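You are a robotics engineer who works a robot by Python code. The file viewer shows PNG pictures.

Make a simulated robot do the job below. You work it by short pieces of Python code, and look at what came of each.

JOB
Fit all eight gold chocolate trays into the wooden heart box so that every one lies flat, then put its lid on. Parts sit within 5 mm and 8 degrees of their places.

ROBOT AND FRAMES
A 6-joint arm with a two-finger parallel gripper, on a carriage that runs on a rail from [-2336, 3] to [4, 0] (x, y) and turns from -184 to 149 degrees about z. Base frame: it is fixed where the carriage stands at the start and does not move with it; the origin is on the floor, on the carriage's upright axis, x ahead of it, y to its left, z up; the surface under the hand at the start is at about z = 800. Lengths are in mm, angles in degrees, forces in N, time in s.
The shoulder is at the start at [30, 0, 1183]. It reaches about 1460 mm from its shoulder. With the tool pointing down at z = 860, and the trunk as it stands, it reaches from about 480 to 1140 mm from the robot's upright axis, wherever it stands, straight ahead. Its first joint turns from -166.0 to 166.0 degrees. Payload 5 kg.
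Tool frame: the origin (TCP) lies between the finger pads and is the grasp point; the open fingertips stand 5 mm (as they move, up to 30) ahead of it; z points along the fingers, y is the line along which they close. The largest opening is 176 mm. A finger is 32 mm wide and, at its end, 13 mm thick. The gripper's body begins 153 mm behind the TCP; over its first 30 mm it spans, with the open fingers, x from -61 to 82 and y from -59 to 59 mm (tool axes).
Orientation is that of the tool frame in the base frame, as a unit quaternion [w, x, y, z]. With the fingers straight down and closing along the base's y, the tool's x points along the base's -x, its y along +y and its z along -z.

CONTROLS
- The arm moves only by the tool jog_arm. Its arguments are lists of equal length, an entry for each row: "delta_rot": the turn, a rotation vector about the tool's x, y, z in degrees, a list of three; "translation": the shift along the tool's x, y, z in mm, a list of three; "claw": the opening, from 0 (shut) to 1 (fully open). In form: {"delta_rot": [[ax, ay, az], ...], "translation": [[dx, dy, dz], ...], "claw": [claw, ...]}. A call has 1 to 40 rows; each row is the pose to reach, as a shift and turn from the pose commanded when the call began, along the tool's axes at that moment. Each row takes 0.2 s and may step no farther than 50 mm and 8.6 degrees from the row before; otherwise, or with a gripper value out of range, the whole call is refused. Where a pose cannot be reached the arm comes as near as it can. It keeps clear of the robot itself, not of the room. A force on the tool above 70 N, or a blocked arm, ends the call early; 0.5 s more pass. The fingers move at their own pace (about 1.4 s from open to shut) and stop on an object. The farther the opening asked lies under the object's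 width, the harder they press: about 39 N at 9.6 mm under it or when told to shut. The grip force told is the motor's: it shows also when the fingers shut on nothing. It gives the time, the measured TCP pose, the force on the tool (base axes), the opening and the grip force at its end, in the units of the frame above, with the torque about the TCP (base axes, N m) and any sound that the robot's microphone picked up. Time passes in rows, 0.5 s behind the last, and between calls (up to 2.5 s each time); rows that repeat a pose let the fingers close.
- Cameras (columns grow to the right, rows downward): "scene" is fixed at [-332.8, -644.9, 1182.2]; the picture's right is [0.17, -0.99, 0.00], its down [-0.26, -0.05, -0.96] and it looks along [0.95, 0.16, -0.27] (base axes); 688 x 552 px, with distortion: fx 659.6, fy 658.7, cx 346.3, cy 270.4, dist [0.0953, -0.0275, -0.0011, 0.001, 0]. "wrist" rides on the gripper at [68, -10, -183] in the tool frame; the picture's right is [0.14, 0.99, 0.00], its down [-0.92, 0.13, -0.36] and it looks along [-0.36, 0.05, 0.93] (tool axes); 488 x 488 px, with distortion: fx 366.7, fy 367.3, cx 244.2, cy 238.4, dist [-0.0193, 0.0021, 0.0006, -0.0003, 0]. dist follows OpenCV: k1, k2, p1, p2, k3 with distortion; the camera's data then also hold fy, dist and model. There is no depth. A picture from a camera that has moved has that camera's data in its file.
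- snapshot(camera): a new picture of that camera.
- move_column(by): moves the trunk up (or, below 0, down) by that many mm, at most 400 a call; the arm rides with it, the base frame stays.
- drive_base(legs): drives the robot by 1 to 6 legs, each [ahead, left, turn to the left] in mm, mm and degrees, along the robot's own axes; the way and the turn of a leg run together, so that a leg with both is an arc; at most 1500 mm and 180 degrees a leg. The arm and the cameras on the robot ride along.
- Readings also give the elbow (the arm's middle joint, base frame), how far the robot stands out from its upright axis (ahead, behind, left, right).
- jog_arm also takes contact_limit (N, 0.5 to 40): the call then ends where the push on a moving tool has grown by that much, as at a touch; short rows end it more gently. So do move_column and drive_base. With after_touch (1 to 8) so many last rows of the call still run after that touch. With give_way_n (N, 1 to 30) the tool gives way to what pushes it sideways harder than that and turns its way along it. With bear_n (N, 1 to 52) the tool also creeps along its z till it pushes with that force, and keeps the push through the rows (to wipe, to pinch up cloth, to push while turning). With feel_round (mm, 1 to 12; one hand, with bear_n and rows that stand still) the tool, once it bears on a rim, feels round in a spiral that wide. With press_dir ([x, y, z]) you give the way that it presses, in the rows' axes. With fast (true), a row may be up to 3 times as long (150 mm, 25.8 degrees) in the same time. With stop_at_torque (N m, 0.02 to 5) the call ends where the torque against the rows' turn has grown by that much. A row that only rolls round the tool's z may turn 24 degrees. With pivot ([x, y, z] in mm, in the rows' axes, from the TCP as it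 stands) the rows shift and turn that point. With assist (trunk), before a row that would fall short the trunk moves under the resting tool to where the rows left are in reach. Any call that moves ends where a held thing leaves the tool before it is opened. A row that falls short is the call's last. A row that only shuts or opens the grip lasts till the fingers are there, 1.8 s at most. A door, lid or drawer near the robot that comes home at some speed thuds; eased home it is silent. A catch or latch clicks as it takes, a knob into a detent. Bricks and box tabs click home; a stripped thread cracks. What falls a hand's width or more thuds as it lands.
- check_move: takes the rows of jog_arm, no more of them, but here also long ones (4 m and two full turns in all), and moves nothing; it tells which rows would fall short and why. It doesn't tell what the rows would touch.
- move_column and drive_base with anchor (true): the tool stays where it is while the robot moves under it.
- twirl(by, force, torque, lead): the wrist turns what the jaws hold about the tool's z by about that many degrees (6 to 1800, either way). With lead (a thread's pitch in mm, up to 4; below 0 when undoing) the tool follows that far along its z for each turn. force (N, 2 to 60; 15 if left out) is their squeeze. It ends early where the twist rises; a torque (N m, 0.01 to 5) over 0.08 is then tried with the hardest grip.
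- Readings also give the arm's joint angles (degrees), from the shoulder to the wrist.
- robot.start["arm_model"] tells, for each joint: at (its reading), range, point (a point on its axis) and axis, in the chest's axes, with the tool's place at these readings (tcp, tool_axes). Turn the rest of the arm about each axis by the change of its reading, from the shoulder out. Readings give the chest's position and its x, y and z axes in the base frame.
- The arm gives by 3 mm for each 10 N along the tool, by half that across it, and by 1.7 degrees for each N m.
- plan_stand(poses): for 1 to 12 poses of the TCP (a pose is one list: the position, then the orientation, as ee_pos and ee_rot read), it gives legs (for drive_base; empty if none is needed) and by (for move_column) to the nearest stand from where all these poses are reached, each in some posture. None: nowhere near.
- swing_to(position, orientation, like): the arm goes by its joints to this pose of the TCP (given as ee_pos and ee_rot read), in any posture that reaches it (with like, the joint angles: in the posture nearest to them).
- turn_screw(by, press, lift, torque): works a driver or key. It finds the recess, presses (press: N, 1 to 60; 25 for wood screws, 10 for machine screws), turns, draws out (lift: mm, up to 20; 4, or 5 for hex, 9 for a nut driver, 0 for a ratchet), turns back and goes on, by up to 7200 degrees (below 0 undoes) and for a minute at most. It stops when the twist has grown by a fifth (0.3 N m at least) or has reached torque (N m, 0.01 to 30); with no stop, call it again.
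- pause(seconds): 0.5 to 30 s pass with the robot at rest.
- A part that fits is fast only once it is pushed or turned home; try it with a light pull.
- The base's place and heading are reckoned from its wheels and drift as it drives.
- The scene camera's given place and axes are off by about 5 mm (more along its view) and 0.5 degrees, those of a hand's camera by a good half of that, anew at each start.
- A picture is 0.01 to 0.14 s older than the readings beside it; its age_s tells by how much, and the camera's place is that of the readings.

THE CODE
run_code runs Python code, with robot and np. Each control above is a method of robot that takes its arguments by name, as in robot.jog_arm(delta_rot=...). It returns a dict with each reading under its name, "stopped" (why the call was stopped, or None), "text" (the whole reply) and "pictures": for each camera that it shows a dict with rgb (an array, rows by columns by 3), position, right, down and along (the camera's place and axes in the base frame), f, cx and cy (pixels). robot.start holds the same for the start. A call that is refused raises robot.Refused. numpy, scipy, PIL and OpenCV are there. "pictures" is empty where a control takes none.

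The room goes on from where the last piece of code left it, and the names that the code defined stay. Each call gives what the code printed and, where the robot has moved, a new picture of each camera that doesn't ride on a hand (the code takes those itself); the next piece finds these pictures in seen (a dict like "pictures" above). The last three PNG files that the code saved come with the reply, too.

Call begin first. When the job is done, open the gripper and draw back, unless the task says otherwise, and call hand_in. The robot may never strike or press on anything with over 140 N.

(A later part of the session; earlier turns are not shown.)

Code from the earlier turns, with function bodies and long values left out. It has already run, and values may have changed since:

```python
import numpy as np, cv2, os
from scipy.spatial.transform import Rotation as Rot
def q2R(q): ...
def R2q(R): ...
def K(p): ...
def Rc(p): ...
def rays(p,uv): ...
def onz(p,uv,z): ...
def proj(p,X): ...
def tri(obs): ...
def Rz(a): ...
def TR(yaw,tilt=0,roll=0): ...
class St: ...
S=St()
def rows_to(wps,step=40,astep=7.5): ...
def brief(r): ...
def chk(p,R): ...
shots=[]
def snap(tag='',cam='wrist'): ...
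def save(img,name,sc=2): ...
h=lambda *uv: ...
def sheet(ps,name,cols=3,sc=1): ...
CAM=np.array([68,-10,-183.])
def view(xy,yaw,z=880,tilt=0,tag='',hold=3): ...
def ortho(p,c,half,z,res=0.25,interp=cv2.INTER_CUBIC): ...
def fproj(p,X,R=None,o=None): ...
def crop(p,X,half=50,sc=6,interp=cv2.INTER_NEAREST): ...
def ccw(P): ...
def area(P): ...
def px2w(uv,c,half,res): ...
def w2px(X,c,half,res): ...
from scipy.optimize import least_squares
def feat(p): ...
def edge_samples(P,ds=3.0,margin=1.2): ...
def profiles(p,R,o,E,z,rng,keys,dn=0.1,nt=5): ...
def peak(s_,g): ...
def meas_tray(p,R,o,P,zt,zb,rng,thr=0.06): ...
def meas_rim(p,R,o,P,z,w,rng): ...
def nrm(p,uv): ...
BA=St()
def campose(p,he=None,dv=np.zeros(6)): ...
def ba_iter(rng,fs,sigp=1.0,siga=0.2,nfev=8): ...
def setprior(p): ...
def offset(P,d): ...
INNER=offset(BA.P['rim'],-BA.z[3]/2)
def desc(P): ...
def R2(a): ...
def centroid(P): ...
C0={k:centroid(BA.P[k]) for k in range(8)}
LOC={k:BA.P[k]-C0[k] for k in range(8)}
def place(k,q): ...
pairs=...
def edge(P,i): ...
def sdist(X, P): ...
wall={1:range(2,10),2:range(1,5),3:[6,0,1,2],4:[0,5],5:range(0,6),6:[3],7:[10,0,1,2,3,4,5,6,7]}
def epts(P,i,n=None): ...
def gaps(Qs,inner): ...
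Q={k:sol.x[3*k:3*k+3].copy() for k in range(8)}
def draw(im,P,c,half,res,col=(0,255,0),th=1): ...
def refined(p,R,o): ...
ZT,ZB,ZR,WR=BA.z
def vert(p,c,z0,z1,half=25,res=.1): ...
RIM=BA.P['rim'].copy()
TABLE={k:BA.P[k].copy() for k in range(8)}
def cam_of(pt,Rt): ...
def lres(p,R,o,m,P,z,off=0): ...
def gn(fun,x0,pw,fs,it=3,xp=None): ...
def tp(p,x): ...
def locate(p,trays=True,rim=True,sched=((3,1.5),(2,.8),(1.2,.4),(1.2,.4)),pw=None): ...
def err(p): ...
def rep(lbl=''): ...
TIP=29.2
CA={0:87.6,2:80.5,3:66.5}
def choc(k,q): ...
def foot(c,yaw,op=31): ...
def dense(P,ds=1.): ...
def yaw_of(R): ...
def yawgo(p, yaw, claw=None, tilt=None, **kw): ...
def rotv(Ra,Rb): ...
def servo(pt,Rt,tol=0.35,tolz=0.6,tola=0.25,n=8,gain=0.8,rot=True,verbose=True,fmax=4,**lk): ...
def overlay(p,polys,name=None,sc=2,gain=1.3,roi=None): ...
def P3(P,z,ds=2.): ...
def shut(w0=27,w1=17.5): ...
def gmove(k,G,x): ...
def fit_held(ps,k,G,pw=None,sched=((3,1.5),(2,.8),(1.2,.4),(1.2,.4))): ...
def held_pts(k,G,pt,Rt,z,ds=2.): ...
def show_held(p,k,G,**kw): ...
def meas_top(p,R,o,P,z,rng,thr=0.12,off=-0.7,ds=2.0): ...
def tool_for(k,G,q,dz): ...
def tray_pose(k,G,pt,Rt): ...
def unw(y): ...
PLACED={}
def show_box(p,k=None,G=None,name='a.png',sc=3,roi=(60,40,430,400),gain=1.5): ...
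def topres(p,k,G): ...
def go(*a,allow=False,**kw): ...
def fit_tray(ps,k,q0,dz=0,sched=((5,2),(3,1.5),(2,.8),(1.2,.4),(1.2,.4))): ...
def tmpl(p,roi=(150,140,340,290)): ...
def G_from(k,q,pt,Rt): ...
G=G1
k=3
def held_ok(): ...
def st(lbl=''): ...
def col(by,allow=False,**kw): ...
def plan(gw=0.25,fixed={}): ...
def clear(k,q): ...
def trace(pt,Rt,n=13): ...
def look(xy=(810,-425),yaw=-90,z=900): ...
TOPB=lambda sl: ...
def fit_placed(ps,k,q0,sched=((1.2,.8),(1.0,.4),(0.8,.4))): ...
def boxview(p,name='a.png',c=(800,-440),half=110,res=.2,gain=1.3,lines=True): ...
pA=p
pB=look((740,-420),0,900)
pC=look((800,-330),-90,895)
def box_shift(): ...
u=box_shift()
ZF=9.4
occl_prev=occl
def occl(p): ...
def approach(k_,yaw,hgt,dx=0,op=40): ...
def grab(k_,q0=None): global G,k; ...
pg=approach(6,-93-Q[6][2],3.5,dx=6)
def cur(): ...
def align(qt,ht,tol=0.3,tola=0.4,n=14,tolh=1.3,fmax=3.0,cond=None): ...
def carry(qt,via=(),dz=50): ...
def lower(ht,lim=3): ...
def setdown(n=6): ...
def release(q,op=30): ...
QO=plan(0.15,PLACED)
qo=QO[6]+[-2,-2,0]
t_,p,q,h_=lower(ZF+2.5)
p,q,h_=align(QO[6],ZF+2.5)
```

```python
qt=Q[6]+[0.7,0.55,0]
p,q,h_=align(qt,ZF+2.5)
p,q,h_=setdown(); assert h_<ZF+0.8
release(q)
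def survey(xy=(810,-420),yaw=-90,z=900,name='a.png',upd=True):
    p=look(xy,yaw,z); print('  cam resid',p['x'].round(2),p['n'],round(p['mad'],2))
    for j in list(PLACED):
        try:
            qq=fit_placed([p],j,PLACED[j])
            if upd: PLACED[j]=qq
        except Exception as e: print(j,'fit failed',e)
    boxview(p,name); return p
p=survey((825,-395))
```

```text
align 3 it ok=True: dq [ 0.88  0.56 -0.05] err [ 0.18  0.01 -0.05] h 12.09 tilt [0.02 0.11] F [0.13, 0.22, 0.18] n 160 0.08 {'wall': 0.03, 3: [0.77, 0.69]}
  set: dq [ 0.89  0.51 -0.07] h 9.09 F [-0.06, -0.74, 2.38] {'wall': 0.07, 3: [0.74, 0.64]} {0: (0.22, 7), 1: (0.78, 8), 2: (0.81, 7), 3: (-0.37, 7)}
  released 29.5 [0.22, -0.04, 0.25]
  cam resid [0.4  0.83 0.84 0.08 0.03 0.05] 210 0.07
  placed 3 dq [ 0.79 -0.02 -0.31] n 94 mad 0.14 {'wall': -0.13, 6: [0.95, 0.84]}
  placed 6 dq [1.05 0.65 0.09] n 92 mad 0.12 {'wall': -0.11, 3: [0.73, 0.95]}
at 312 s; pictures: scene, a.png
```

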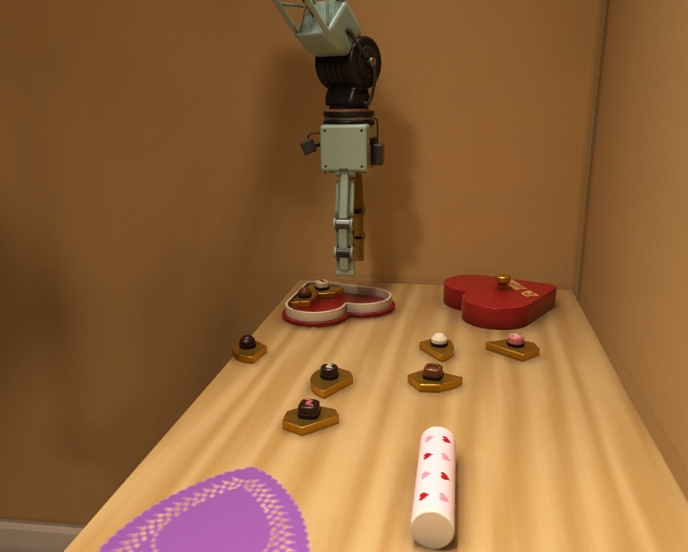

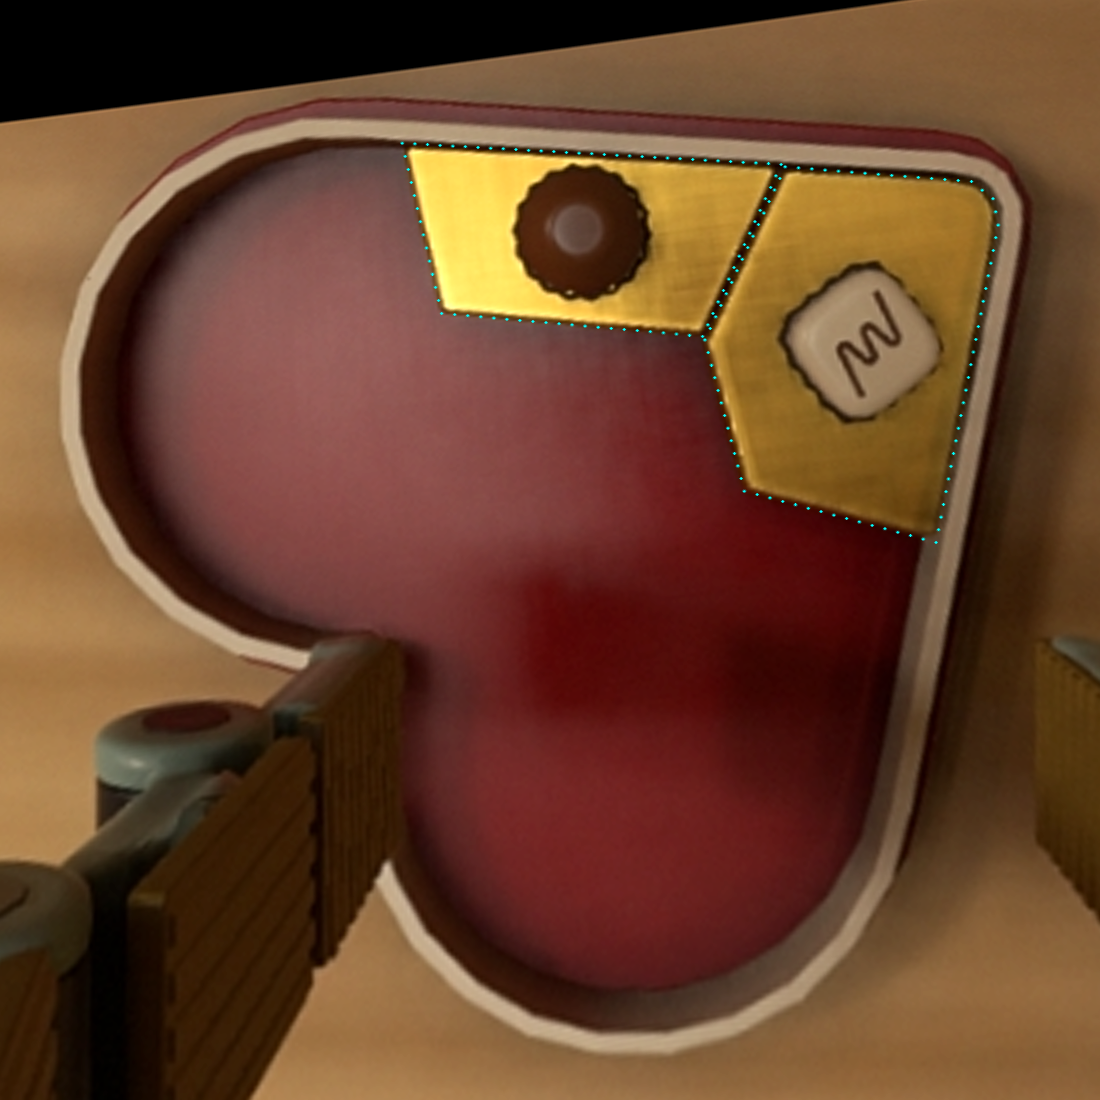

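```python
ZF=9.2
go([700,-560,905],claw=40/176,verbose=False)
yawgo([620,-680,905],62.8)
pg=approach(4,-90-Q[4][2],7.0,dx=3)
p1=grab(4)
```

```text
servo 6 it: err [0.69 0.22 0.38] [-0.02  0.03 -0.1 ] n 110 mad 0.11 F [0.05, 0.04, 0.0]
  at grasp: err [0.38 0.04 0.21] [-0.01  0.12 -0.07] 87 0.1
  ask 23.8 open 24.1 gf 0.0 [-0.25, 0.14, 0.04]
  ask 20.6 open 23.2 gf 7.2 [0.41, 0.22, 0.28]
  ask 17.4 open 23.1 gf 17.0 [0.23, -0.05, 0.05]
  ask 14.2 open 23.1 gf 30.2 [0.11, 0.36, -0.34]
  tcp [ 640.68 -743.14  847.21] before [ 640.8  -742.83  847.21] 39
  held fit x [-0.16  0.37  0.03  0.03 -0.01  0.02] sd [0.15 0.15 0.24 0.39 0.4  0.28] n 28 mad 0.07
   {0: (0.03, 4), 1: (-0.01, 18), 2: (-0.25, 10), 3: (0.31, 2), 4: (-0.02, 12)}
   {0: (0.02, 4), 1: (-0.03, 18), 2: (-0.36, 4), 3: (0.28, 2), 4: (-0.03, 12)} 29.9
at 332 s; pictures: scene, a.png
```

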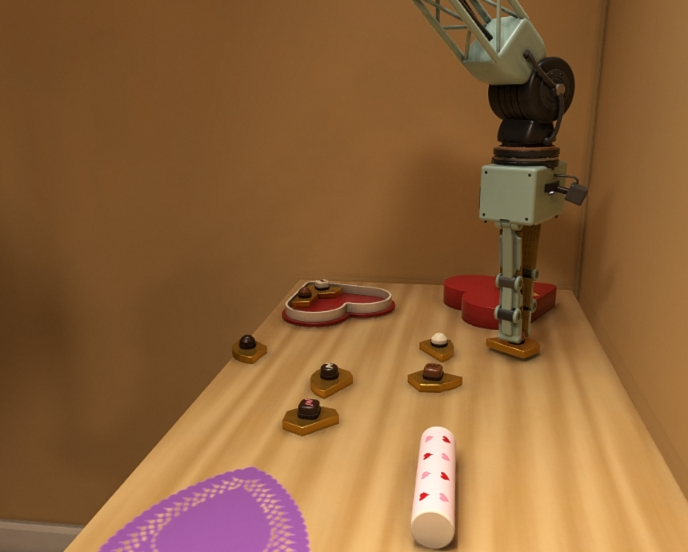

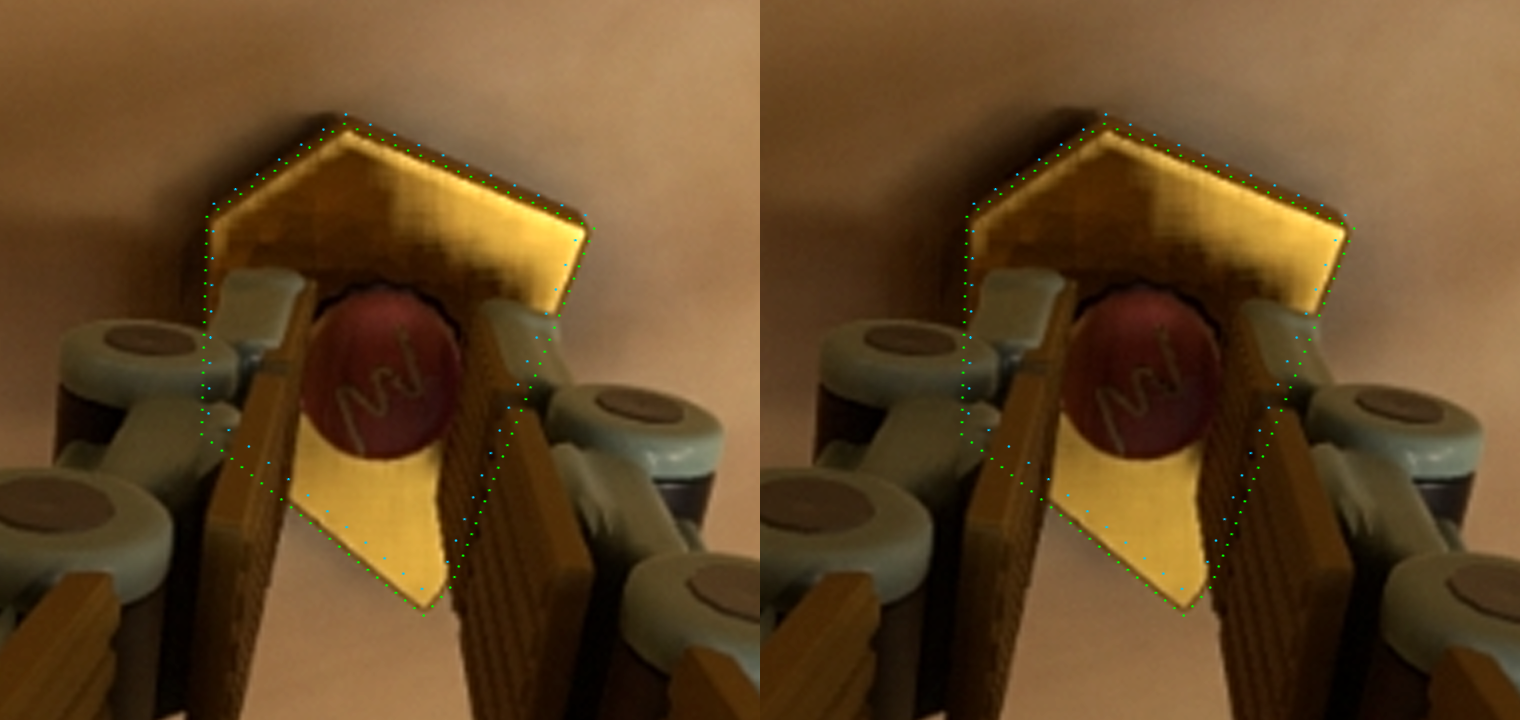

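```python
def snug(k_,gw,gn_):
    def f(q):
        W=place(k_,q); r=[]
        if k_ in wall:
            g=-sdist(np.vstack([epts(W,i) for i in wall[k_]]),INNER); r.append((g-gw)*np.sqrt(12/len(g))*2)
        for a_,i,b_,j in pairs:
            if k_ in (a_,b_):
                o_,ie,io=(b_,i,j) if a_==k_ else (a_,j,i)
                if o_ in PLACED:
                    A0,A1=edge(place(o_,PLACED[o_]),io); t=(A1-A0)/np.linalg.norm(A1-A0); r.append((epts(W,ie,5)-A0)@np.array([t[1],-t[0]])-(gn_[o_] if isinstance(gn_,dict) else gn_))
        return np.concatenate(r+[0.05*(q-Q[k_])])
    q=least_squares(f,Q[k_]).x; print('  target dq',(q-Q[k_]).round(2),clear(k_,q)); return q
qt=snug(4,0.05,0.7); qo=qt+[-2.2,-1.5,0]
carry(qo,via=[(640,-620),(720,-540)]); align(qo,50,tol=0.6,tolh=3)
t_,p,q,h_=lower(ZF+2.5); assert not t_
p,q,h_=align(qt,ZF+2.5); print(topres(p,k,G)); show_box(p,k,G);
```

```text
target dq [ 0.62 -0.02 -0.03] {'wall': -0.04, 3: [0.58, 0.87]}
  align 4 it ok=True: dq [-1.38 -1.3   0.11] err [0.2  0.22 0.15] h 49.96 tilt [0.04 0.02] F [0.0, -0.05, -0.08] n 150 0.08 {'wall': 1.22, 3: [2.29, 2.67]}
  lower: dq [-1.31 -1.71  0.13] h 11.36 F [-0.29, -0.06, 0.27] 
  align 5 it ok=True: dq [ 0.79 -0.22 -0.01] err [ 0.16 -0.2   0.02] h 11.7 tilt [0.22 0.09] F [-1.37, 0.33, 0.54] n 116 0.1 {'wall': -0.23, 3: [0.73, 1.03]}
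{0: (-0.12, 4), 1: (0.07, 18), 2: (-0.03, 10), 3: (0.17, 2), 4: (0.25, 12)}
at 354 s; pictures: scene, a.png
```

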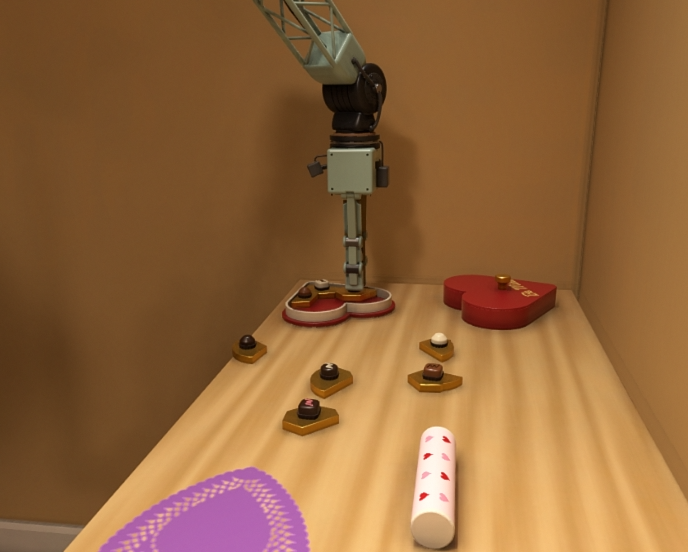

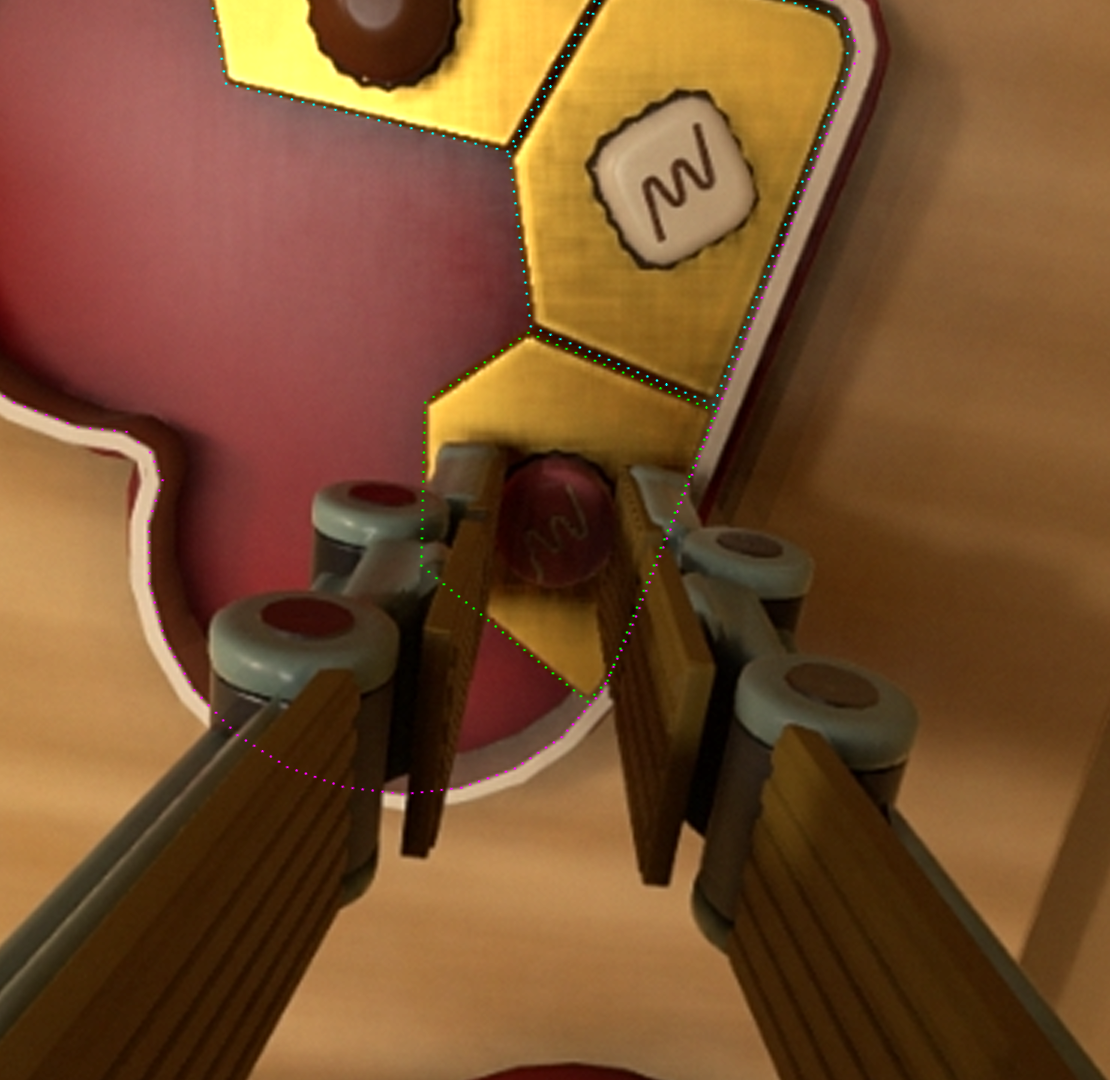

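```python
p,q,h_=setdown(); assert h_<ZF+0.8
release(q)
p=survey((835,-430),name='b.png')
go([680,-420,905],claw=40/176,verbose=False)
pg=approach(7,90-Q[7][2],3.5,dx=5.5)
p1=grab(7)
```

```text
set: dq [ 0.8  -0.13  0.03] h 9.08 F [-0.13, 0.2, 2.79] {'wall': -0.23, 3: [0.62, 0.95]} {0: (-0.26, 4), 1: (0.08, 18), 2: (-0.01, 10), 3: (0.16, 2), 4: (0.21, 12)}
  released 29.9 [-0.08, 0.23, 2.79]
  cam resid [-0.45  0.04  0.09  0.06  0.05 -0.06] 132 0.1
  placed 3 dq [ 0.89  0.21 -0.03] n 72 mad 0.11 {'wall': -0.15, 6: [0.82, 0.79], 4: [1.13, 1.0]}
  placed 6 dq [1.11 0.74 0.3 ] n 35 mad 0.08 {'wall': -0.31, 3: [0.74, 0.91]}
  placed 4 dq [ 0.78 -0.06  0.08] n 92 mad 0.25 {'wall': -0.21, 3: [0.92, 1.09]}
  servo 1 it: err [ 0.11 -0.29  0.17] [-0.22  0.27  0.02] n 91 mad 0.15 F [0.14, 0.03, 0.18]
  at grasp: err [ 0.18 -0.08  0.09] [-0.29  0.22  0.01] 68 0.25
  ask 23.8 open 23.7 gf 0.0 [0.25, 0.06, 0.09]
  ask 20.6 open 23.7 gf 7.1 [-0.03, 0.03, 0.15]
  ask 17.4 open 23.7 gf 21.1 [0.18, 0.08, -0.2]
  ask 14.2 open 23.7 gf 30.0 [-0.09, -0.22, 0.3]
  tcp [ 575.28 -347.11  843.19] before [ 575.43 -346.91  843.59] 46
  held fit x [ 0.17  0.35  0.03 -0.03  0.05  0.58] sd [0.48 0.25 0.24 0.39 0.4  1.12] n 28 mad 0.38
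   {0: (0.34, 5), 1: (0.34, 4), 2: (0.27, 4), 3: (0.21, 4), 4: (0.3, 4), 5: (0.23, 5), 6: (-0.04, 4), 9: (0.29, 4)}
   {0: (0.31, 5), 1: (0.32, 4), 2: (0.24, 4), 3: (0.21, 4), 4: (0.3, 4), 5: (0.22, 5), 6: (-0.06, 4), 9: (-0.39, 1)} 29.9
at 378 s; pictures: scene, b.png, a.png
```

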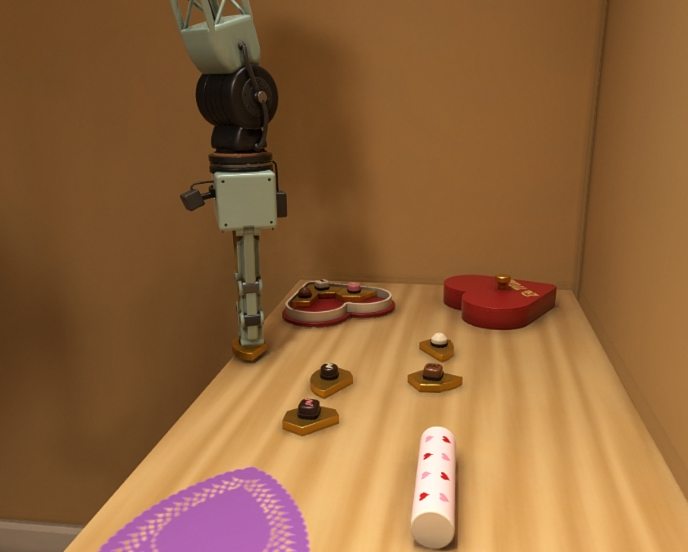

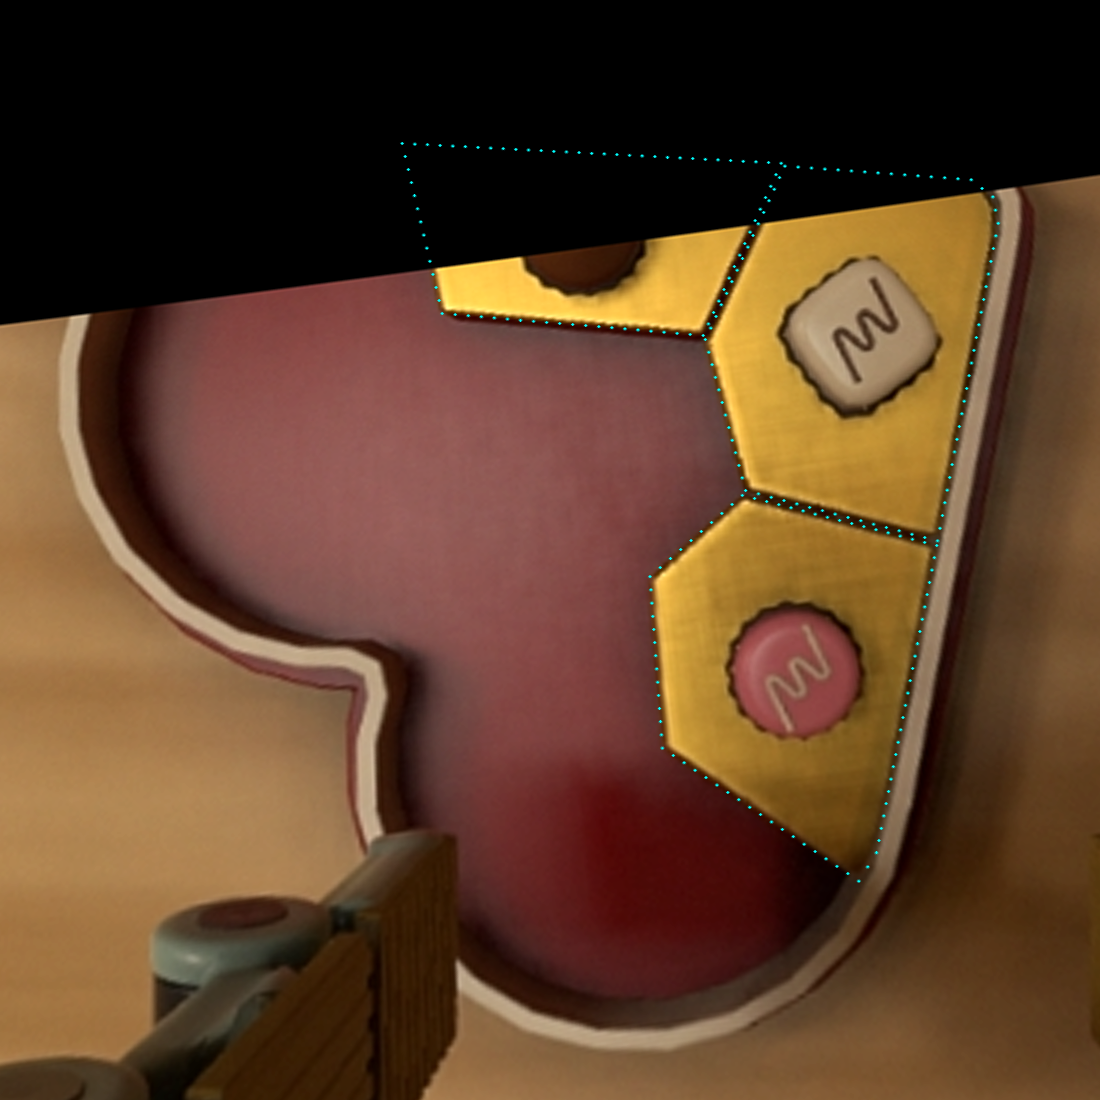

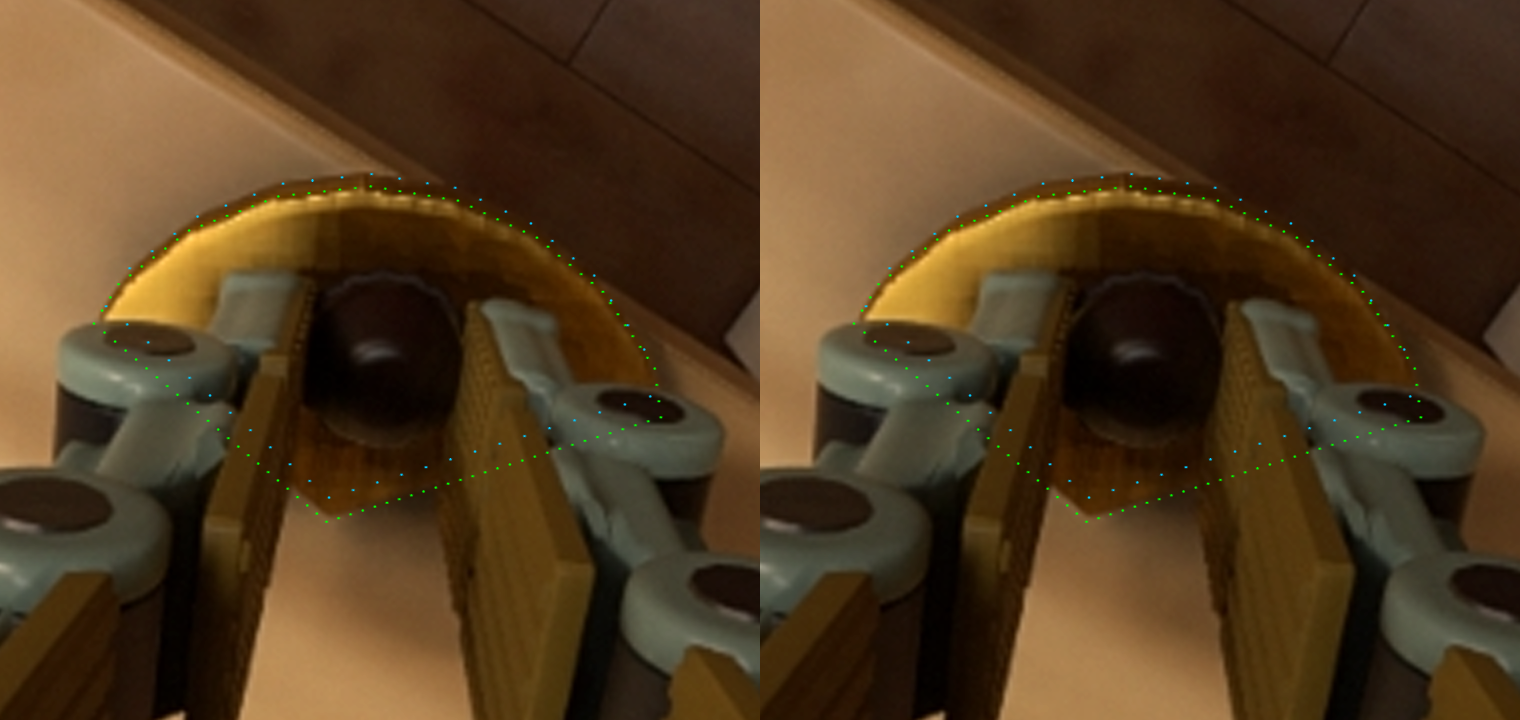

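```python
def fit_held2(ps,k,G,pw=None,sched=((1.5,.8),(1.2,.4),(1.0,.4))):
    pw=np.array([1/1.,1/1.,1/.2,1/.3,1/.3,1/1.]) if pw is None else pw; x=np.zeros(6); P=BA.P[k]
    for rng,fs in sched:
        R,o=cam_of(*gmove(k,G,x)); M=[]
        for p in ps:
            m=meas_tray(p,R,o,P,ZT,ZB,rng); s_=~m['near']; m={a:b[s_] for a,b in m.items() if a!='N'}
            if len(m['e']): m['ray']=nrm(p,m['uv']); M.append((p,m,ZT,0,1.0))
            m=meas_top(p,R,o,P,810.8,rng,thr=0.15)
            if len(m['e']): m['ray']=nrm(p,m['uv']); M.append((p,m,810.8,-0.7+TOPB(m['sl']),0.7))
        def fun(x):
            R,o=cam_of(*gmove(k,G,x)); return np.concatenate([w*lres(p,R,o,m,P,z,of) for p,m,z,of,w in M])
        x,r,cov=gn(fun,x,pw,fs)
    print('  held fit2 x',x.round(2),'sd',np.sqrt(np.diag(cov)).round(2),'n',len(r),'mad',np.median(np.abs(r)).round(2))
    return gmove(k,G,x)
Gpre=(pg['tcp'].copy(),pg['Rt'].copy())
go([S.p[0],S.p[1],G[0][2]+45],step=8,hold=1,verbose=False); held_ok()
ps=[]
for xy,y in [((610,-420),-66),((630,-450),10),((650,-470),90)]:
    yawgo([*xy,S.p[2]],y,step=15,astep=5); held_ok(); ps.append(snap('held'))
for u in ps: fit_held2([u],7,Gpre)
G=fit_held2(ps,7,Gpre)
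sheet([show_held(u,k,G,sc=3,roi=(150,120,340,300)) for u in ps],'a.png',3)
```

```text
held fit2 x [ 0.53  0.2   0.05 -0.1  -0.07 -0.36] sd [0.34 0.17 0.2  0.29 0.3  0.77] n 35 mad 0.13
  held fit2 x [ 0.28  0.03  0.07 -0.1  -0.07 -0.45] sd [0.3  0.17 0.19 0.28 0.29 0.71] n 42 mad 0.11
  held fit2 x [ 0.32  0.14  0.08 -0.16 -0.1  -0.4 ] sd [0.32 0.17 0.19 0.28 0.29 0.74] n 39 mad 0.12
  held fit2 x [ 0.48  0.21  0.14 -0.27 -0.15 -0.75] sd [0.24 0.12 0.19 0.27 0.28 0.56] n 117 mad 0.13
at 389 s; pictures: scene, a.png
```

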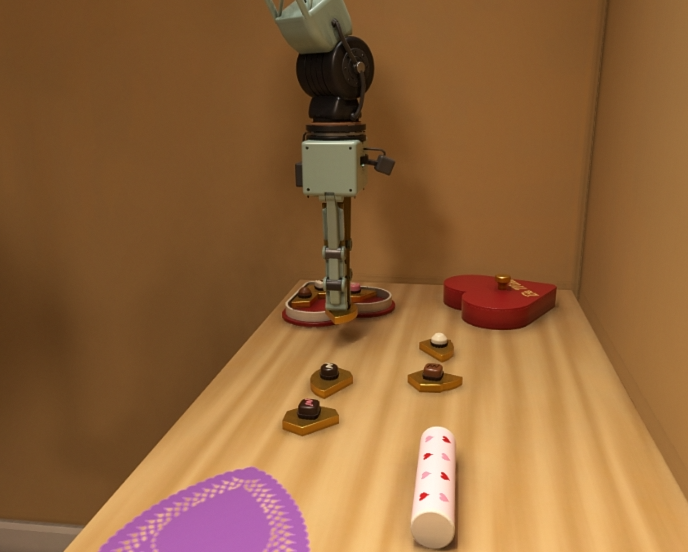

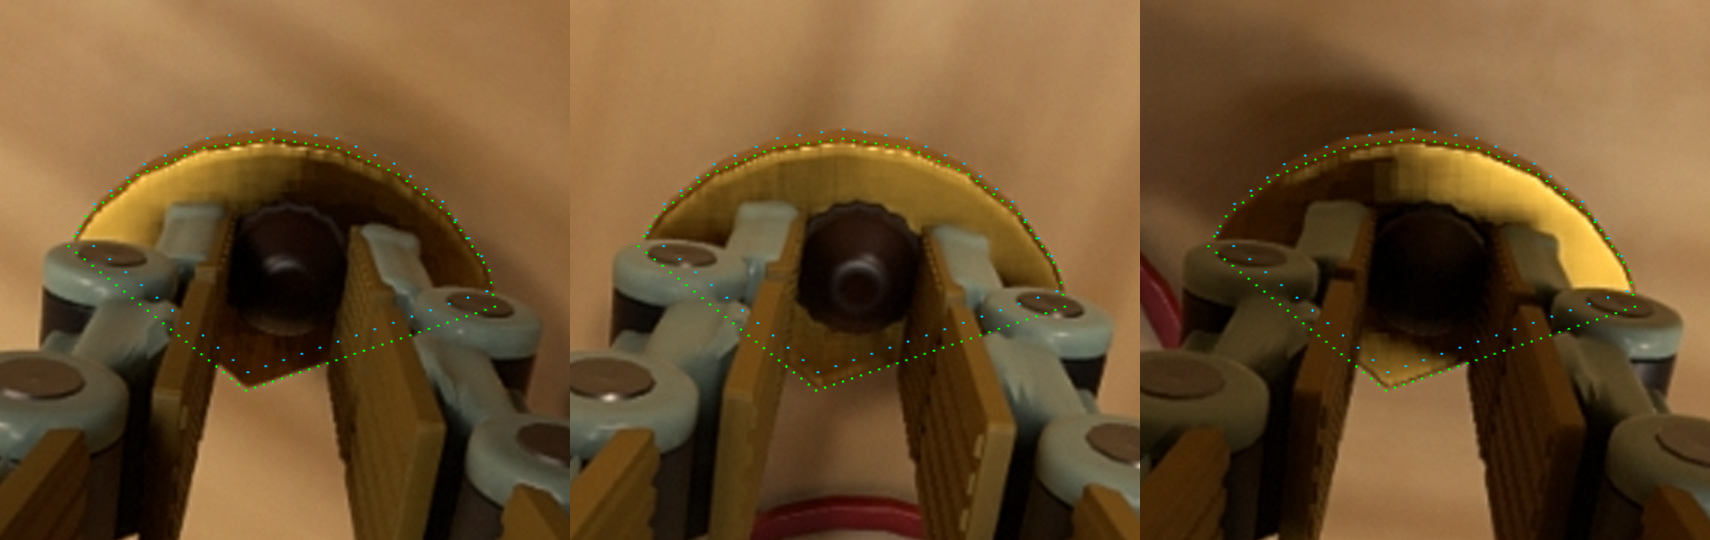

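```python
G=fit_held2(ps,7,Gpre,pw=np.array([1/1.,1/1.,1/.1,1/.15,1/.15,1/.3]))
PLACED[6]=Q[6]+[1.05,.65,.1]
qt=snug(7,0.05,0.9); qo=qt+[-1.2,2.0,0]; print(clear(7,qo))
qo=qt+[-1.6,1.2,0]; print(clear(7,qo))
W=place(7,qo); print('min wall',(-sdist(dense(W),INNER)).min())
best_=max(((min((-sdist(dense(place(7,qt+[a_,b_,c_])),INNER)).min(),sdist(dense(place(7,qt+[a_,b_,c_])),place(4,PLACED[4])).min()),a_,b_,c_) for a_ in np.arange(-4,1.1,.5) for b_ in np.arange(0,6.1,1) for c_ in (0,2,4,6))); print(best_)
```

```text
held fit2 x [ 0.28  0.07  0.05 -0.08 -0.05 -0.16] sd [0.14 0.08 0.1  0.14 0.15 0.28] n 116 mad 0.14
  target dq [ 0.58 -0.72  1.33] {'wall': -0.11, 4: [0.72, 1.44]}
{'wall': 0.6, 4: [-0.26, 0.46]}
{'wall': -0.25, 4: [0.62, 1.35]}
min wall -0.8444879005824589
(np.float64(0.00860666824647793), np.float64(-0.5), np.float64(1.0), 0)
at 389 s; pictures: none, as the robot has not moved
```

```python
from scipy.optimize import minimize
def rounded(k_):
    # outline samples without the sharp extrapolated corners
    P=LOC[k_]; out=[]
    for i in range(len(P)):
        a_,b_=edge(P,i); L=np.linalg.norm(b_-a_); n=max(2,int(L/1.5)); out.append(a_+(b_-a_)*np.linspace(min(1.2/L,.4),1-min(1.2/L,.4),n)[:,None])
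    return np.vstack(out)
RD={j:rounded(j) for j in range(8)}
def gapvec(k_,q):
    X=RD[k_]@R2(q[2]).T+q[:2]; g={'wall':(-sdist(X,INNER)).min()+0.25}
    for j,qj in PLACED.items():
        if j!=k_:
            d=min(sdist(X,place(j,qj)).min(),sdist(RD[j]@R2(qj[2]).T+qj[:2],place(k_,q)).min())+0.25
            if d<8: g[j]=d
    return g
def roomiest(k_,q0,lam=0.03):
    f=lambda x:-min(min(gapvec(k_,q0+x).values()),2.2)+lam*np.linalg.norm(x*[1,1,.6])
    bs=min((minimize(f,np.array(x0,float),method='Nelder-Mead',options=dict(xatol=.02,fatol=.005,initial_simplex=np.array(x0)+np.vstack([np.zeros(3),np.eye(3)]))) for x0 in [(0,0,0),(0,2,-5),(0,-2,5),(2,0,0),(-2,0,0)]),key=lambda r:r.fun)
    q=q0+bs.x; print('  roomiest dq',(q-Q[k_]).round(2),{a:round(float(b),2) for a,b in gapvec(k_,q).items()}); return q
qt=Q[7]+[0.15,-0.65,0.4]; print(gapvec(7,qt),clear(7,qt))
qo=roomiest(7,qt)
```

```text
{'wall': np.float64(0.13168216482605916), 4: np.float64(1.6635850524848328)} {'wall': -0.08, 4: [1.46, 1.41]}
  roomiest dq [-0.5   0.34 -1.34] {'wall': 0.87, 4: 0.87}
at 389 s; pictures: none, as the robot has not moved
```

```python
carry(qo); align(qo,50,tol=0.8,tolh=3,tola=0.6)
t_,p,q,h_=lower(28); assert not t_
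p,q,h_=align(qo,28,tol=0.25,tolh=1.5,n=16); print(gapvec(k,q))
t_,p,q,h_=lower(ZF+2.5,2.5); print(gapvec(k,q)); show_box(p,k,G);
```

```text
align 2 it ok=True: dq [ 0.19  0.43 -1.42] err [ 0.69  0.09 -0.08] h 49.54 tilt [-0.03  0.13] F [-0.09, 0.07, -0.17] n 90 0.13 {'wall': 0.25, 4: [1.65, 0.1]}
  lower: dq [-0.61  0.42 -1.45] h 27.63 F [-0.04, -0.11, -0.36] 
  align 0 it ok=True: dq [-0.63  0.45 -1.45] err [-0.13  0.11 -0.11] h 27.61 tilt [-0.15  0.11] F [-0.04, -0.11, -0.36] n 84 0.1 {'wall': 0.8, 4: [2.11, 0.54]}
{'wall': np.float64(0.8488300660163837), 4: np.float64(0.8276570737307237)}
  lower: dq [-0.06 -0.1  -1.47] h 12.7 F [0.1, 0.11, 0.21] 
{'wall': np.float64(0.19040646285784427), 4: np.float64(0.9517165543457214)}
at 399 s; pictures: scene, a.png
```

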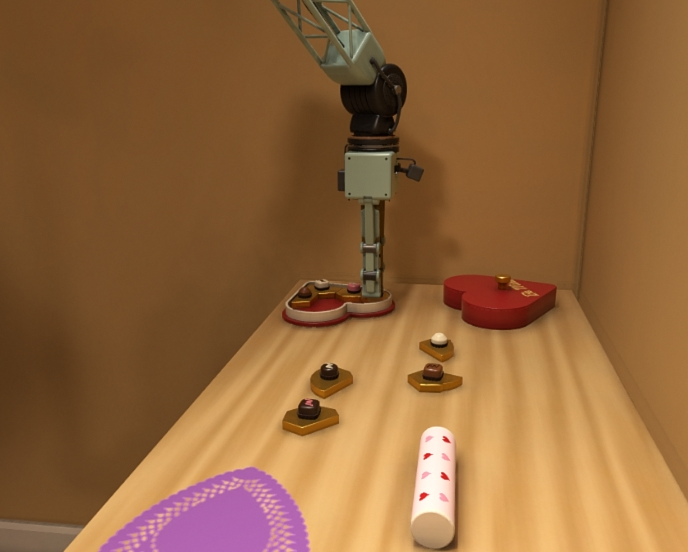

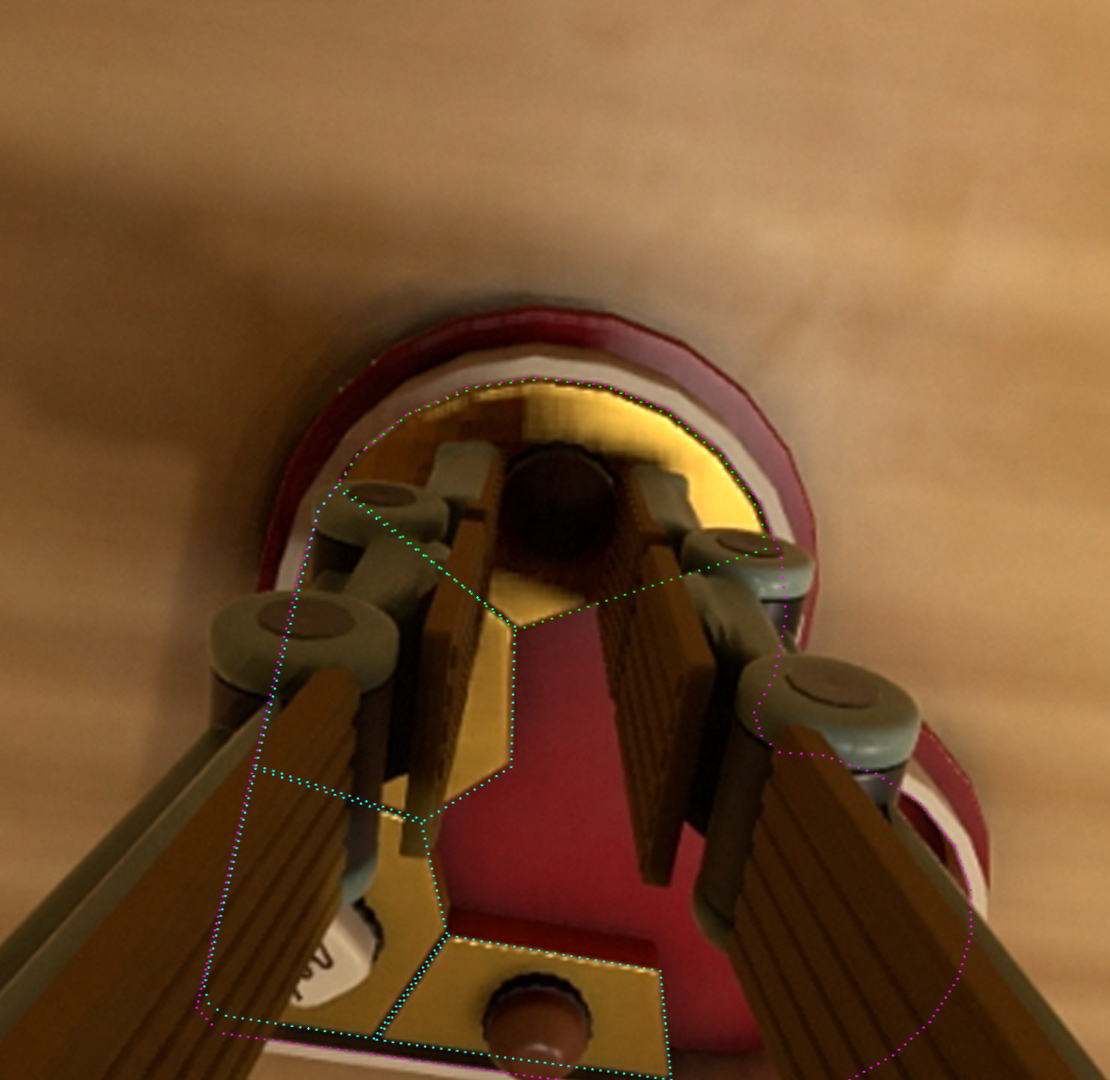

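```python
qt=Q[7]+[0.3,-0.7,0.7]
p,q,h_=align(qt,ZF+2.5,n=10)
p,q,h_=setdown(); assert h_<ZF+1.0
release(q)
p=survey((815,-450),z=925)
```

```text
align 6 it ok=True: dq [ 0.49 -0.73  0.81] err [ 0.19 -0.03  0.11] h 11.58 tilt [-0.18  0.09] F [0.35, 0.58, 0.12] n 79 0.12 {'wall': -0.12, 4: [1.09, 1.38]}
  set: dq [-0.2  -0.28  0.81] h 8.22 F [0.15, 0.5, 2.86] {'wall': -0.02, 4: [1.1, 1.39]} {0: (-0.05, 5), 1: (-0.13, 4), 2: (-0.24, 4), 3: (-0.57, 1), 4: (-0.78, 2), 5: (-0.21, 3), 6: (1.08, 3), 8: (-0.02, 2), 9: (0.31, 7)}
  released 29.5 [0.01, 0.08, 0.39]
  cam resid [ 0.55  0.59  0.95  0.12 -0.04 -0.1 ] 136 0.08
  placed 3 dq [0.85 0.11 0.02] n 62 mad 0.14 {'wall': -0.15, 6: [0.81, 0.81], 4: [0.96, 0.83]}
  placed 6 dq [1.19 0.52 0.8 ] n 17 mad 0.1 {'wall': -0.33, 3: [0.52, 0.98]}
  placed 4 dq [ 0.78 -0.16  0.06] n 92 mad 0.23 {'wall': -0.23, 7: [1.3, 0.99], 3: [0.94, 1.06]}
  placed 7 dq [-0.45 -0.82  0.67] n 75 mad 0.11 {'wall': -0.5, 4: [1.67, 1.87]}
at 422 s; pictures: scene, a.png
```

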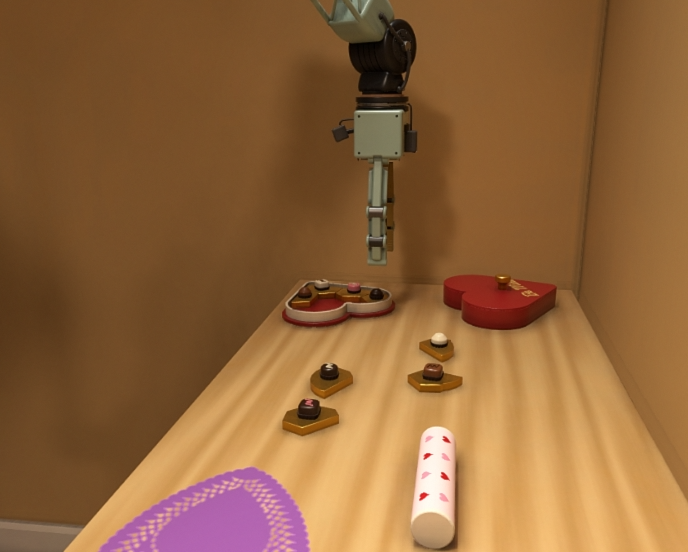

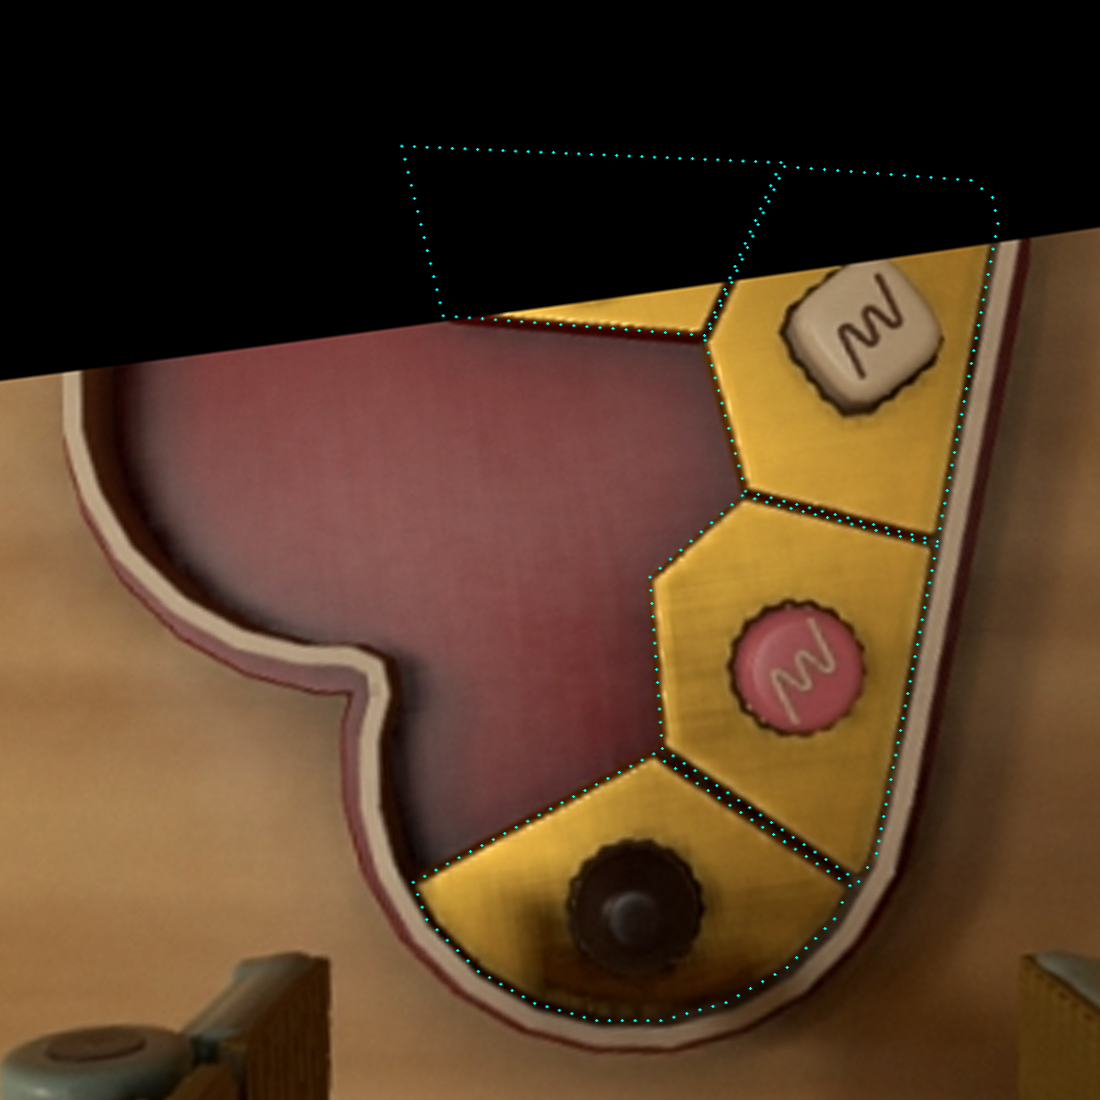

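```python
PLACED[3]=Q[3]+[.85,.15,-.05]; PLACED[6]=Q[6]+[1.05,.65,.1]; PLACED[4]=Q[4]+[.78,-.1,.07]
HOLD=[False]
def extra_mask(p,R,o):
    m=occl(p)
    if HOLD[0]:
        Rg,og=cam_of(*G); uv=fproj(p,np.vstack([P3(BA.P[k],ZT,3),P3(BA.P[k],ZB,3)]),Rg,og)
        mm=np.zeros_like(m); cv2.fillPoly(mm,[cv2.convexHull(np.round(uv).astype(np.int32))],1); m=m|cv2.dilate(mm,np.ones((3,3)))
    for j,q_ in PLACED.items():
        C=choc(j,q_); X=np.vstack([np.c_[C,np.full(len(C),825.)],np.c_[q_[:2]+(C-q_[:2])*(.5 if j>4 else .9),np.full(len(C),841. if j>4 else 838.)]])
        if ((X-o)@R[:,2]).min()>60: cv2.fillPoly(m,[cv2.convexHull(np.clip(np.round(fproj(p,X,R,o)),-2000,2000).astype(np.int32))],1)
    return m
def locate_box(p,sched=((2.5,1.2),(1.5,.6),(1.0,.35),(1.0,.35))):
    setprior(p); x=np.zeros(6); pw=np.array([1/.7]*3+[1/.11,1/.11,1/.09]); zt=810.8+9.4
    p['occ']=extra_mask(p,*cam_of(*tp(p,x)))
    for it,(rng,fs) in enumerate(sched):
        R,o=cam_of(*tp(p,x)); M=[]
        m=meas_rim(p,R,o,RIM,ZR,WR,rng); m['ray']=nrm(p,m['uv']); M.append((m,RIM,ZR,m['side']*WR/2,1.0))
        if it>0:
            for j,q_ in PLACED.items():
                P=place(j,q_); m=meas_top(p,R,o,P,zt,min(rng,1.1),thr=0.18,off=-0.9,ds=3.0)
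                if m is None: continue
                s_=~np.isin(m['e'],list(wall.get(j,[]))); m={a:b[s_] for a,b in m.items()}
                if len(m['e'])>2: m['ray']=nrm(p,m['uv']); M.append((m,P,zt,-0.7+TOPB(m['sl']),0.7))
        def fun(x):
            R,o=cam_of(*tp(p,x)); return np.concatenate([a[4]*lres(p,R,o,*a[:4]) for a in M])
        x,r,cov=gn(fun,x,pw,fs)
    p['tcp'],p['Rt']=tp(p,x); p['x']=x; p['n']=len(r); p['mad']=np.median(np.abs(r)); p['sd']=np.sqrt(np.diag(cov)); refined(p,*cam_of(p['tcp'],p['Rt']))
    return p
def cur():
    HOLD[0]=S.last['finger_force']>5
    p=locate_box(snap('sv')); q,h_,tl=tray_pose(k,G,p['tcp'],p['Rt']); q[2]=Q[k][2]+(q[2]-Q[k][2]+180)%360-180; return p,q,h_,tl
def survey(views=(((800,-410),-90,955),((790,-430),0,955)),name='a.png'):
    HOLD[0]=False; ps=[]
    for xy,yaw,z in views:
        R=TR(yaw); c=R@CAM
        go([S.p[0],S.p[1],max(S.p[2],z)],claw=1.0,verbose=False)
        yawgo([xy[0]-c[0],xy[1]-c[1],z],yaw,claw=1.0); go(hold=3,verbose=False)
        p=snap('survey'); setprior(p); p['occ']=extra_mask(p,*cam_of(p['cmd_p'],p['cmd_R'])); locate(p,trays=False); ps.append(p); print('  cam resid',p['x'].round(2),p['n'],round(p['mad'],2))
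    for j in list(PLACED): PLACED[j]=fit_placed(ps,j,PLACED[j])
    boxview(ps[0],name); return ps
go([640,-560,925],claw=40/176,verbose=False)
pg=approach(2,CA[2]-180,7.5,dx=0)
p1=grab(2); G_a=G; G_b=fit_held2([p1,shots[-1]],2,G)
```

```text
servo 3 it: err [ 0.32 -0.13 -0.47] [0.04 0.13 0.28] n 109 mad 0.2 F [0.02, -0.31, -0.06]
  at grasp: err [ 0.28 -0.25  0.52] [-0.14  0.2   0.23] 80 0.12
  ask 23.8 open 24.1 gf 0.0 [-0.06, -0.09, -0.23]
  ask 20.6 open 23.6 gf 7.1 [0.23, -0.12, 0.21]
  ask 17.4 open 22.8 gf 17.5 [-0.31, -0.09, 0.25]
  ask 14.2 open 22.8 gf 30.0 [0.08, -0.12, 0.31]
  tcp [ 502.86 -627.81  847.95] before [ 502.77 -627.56  848.02] 49
  held fit x [-0.33  0.65  0.08 -0.1  -0.01 -1.  ] sd [0.15 0.14 0.24 0.39 0.4  0.36] n 26 mad 0.24
   {3: (-0.05, 4), 4: (-0.01, 5), 6: (0.55, 14), 7: (0.35, 11)}
   {3: (-0.07, 4), 4: (-0.03, 5), 6: (0.53, 14), 7: (0.34, 11)} 29.7
  held fit2 x [ 0.02 -0.55 -0.04  0.13 -0.01  0.89] sd [0.09 0.08 0.19 0.28 0.29 0.26] n 84 mad 0.07
at 437 s; pictures: scene, a.png
```

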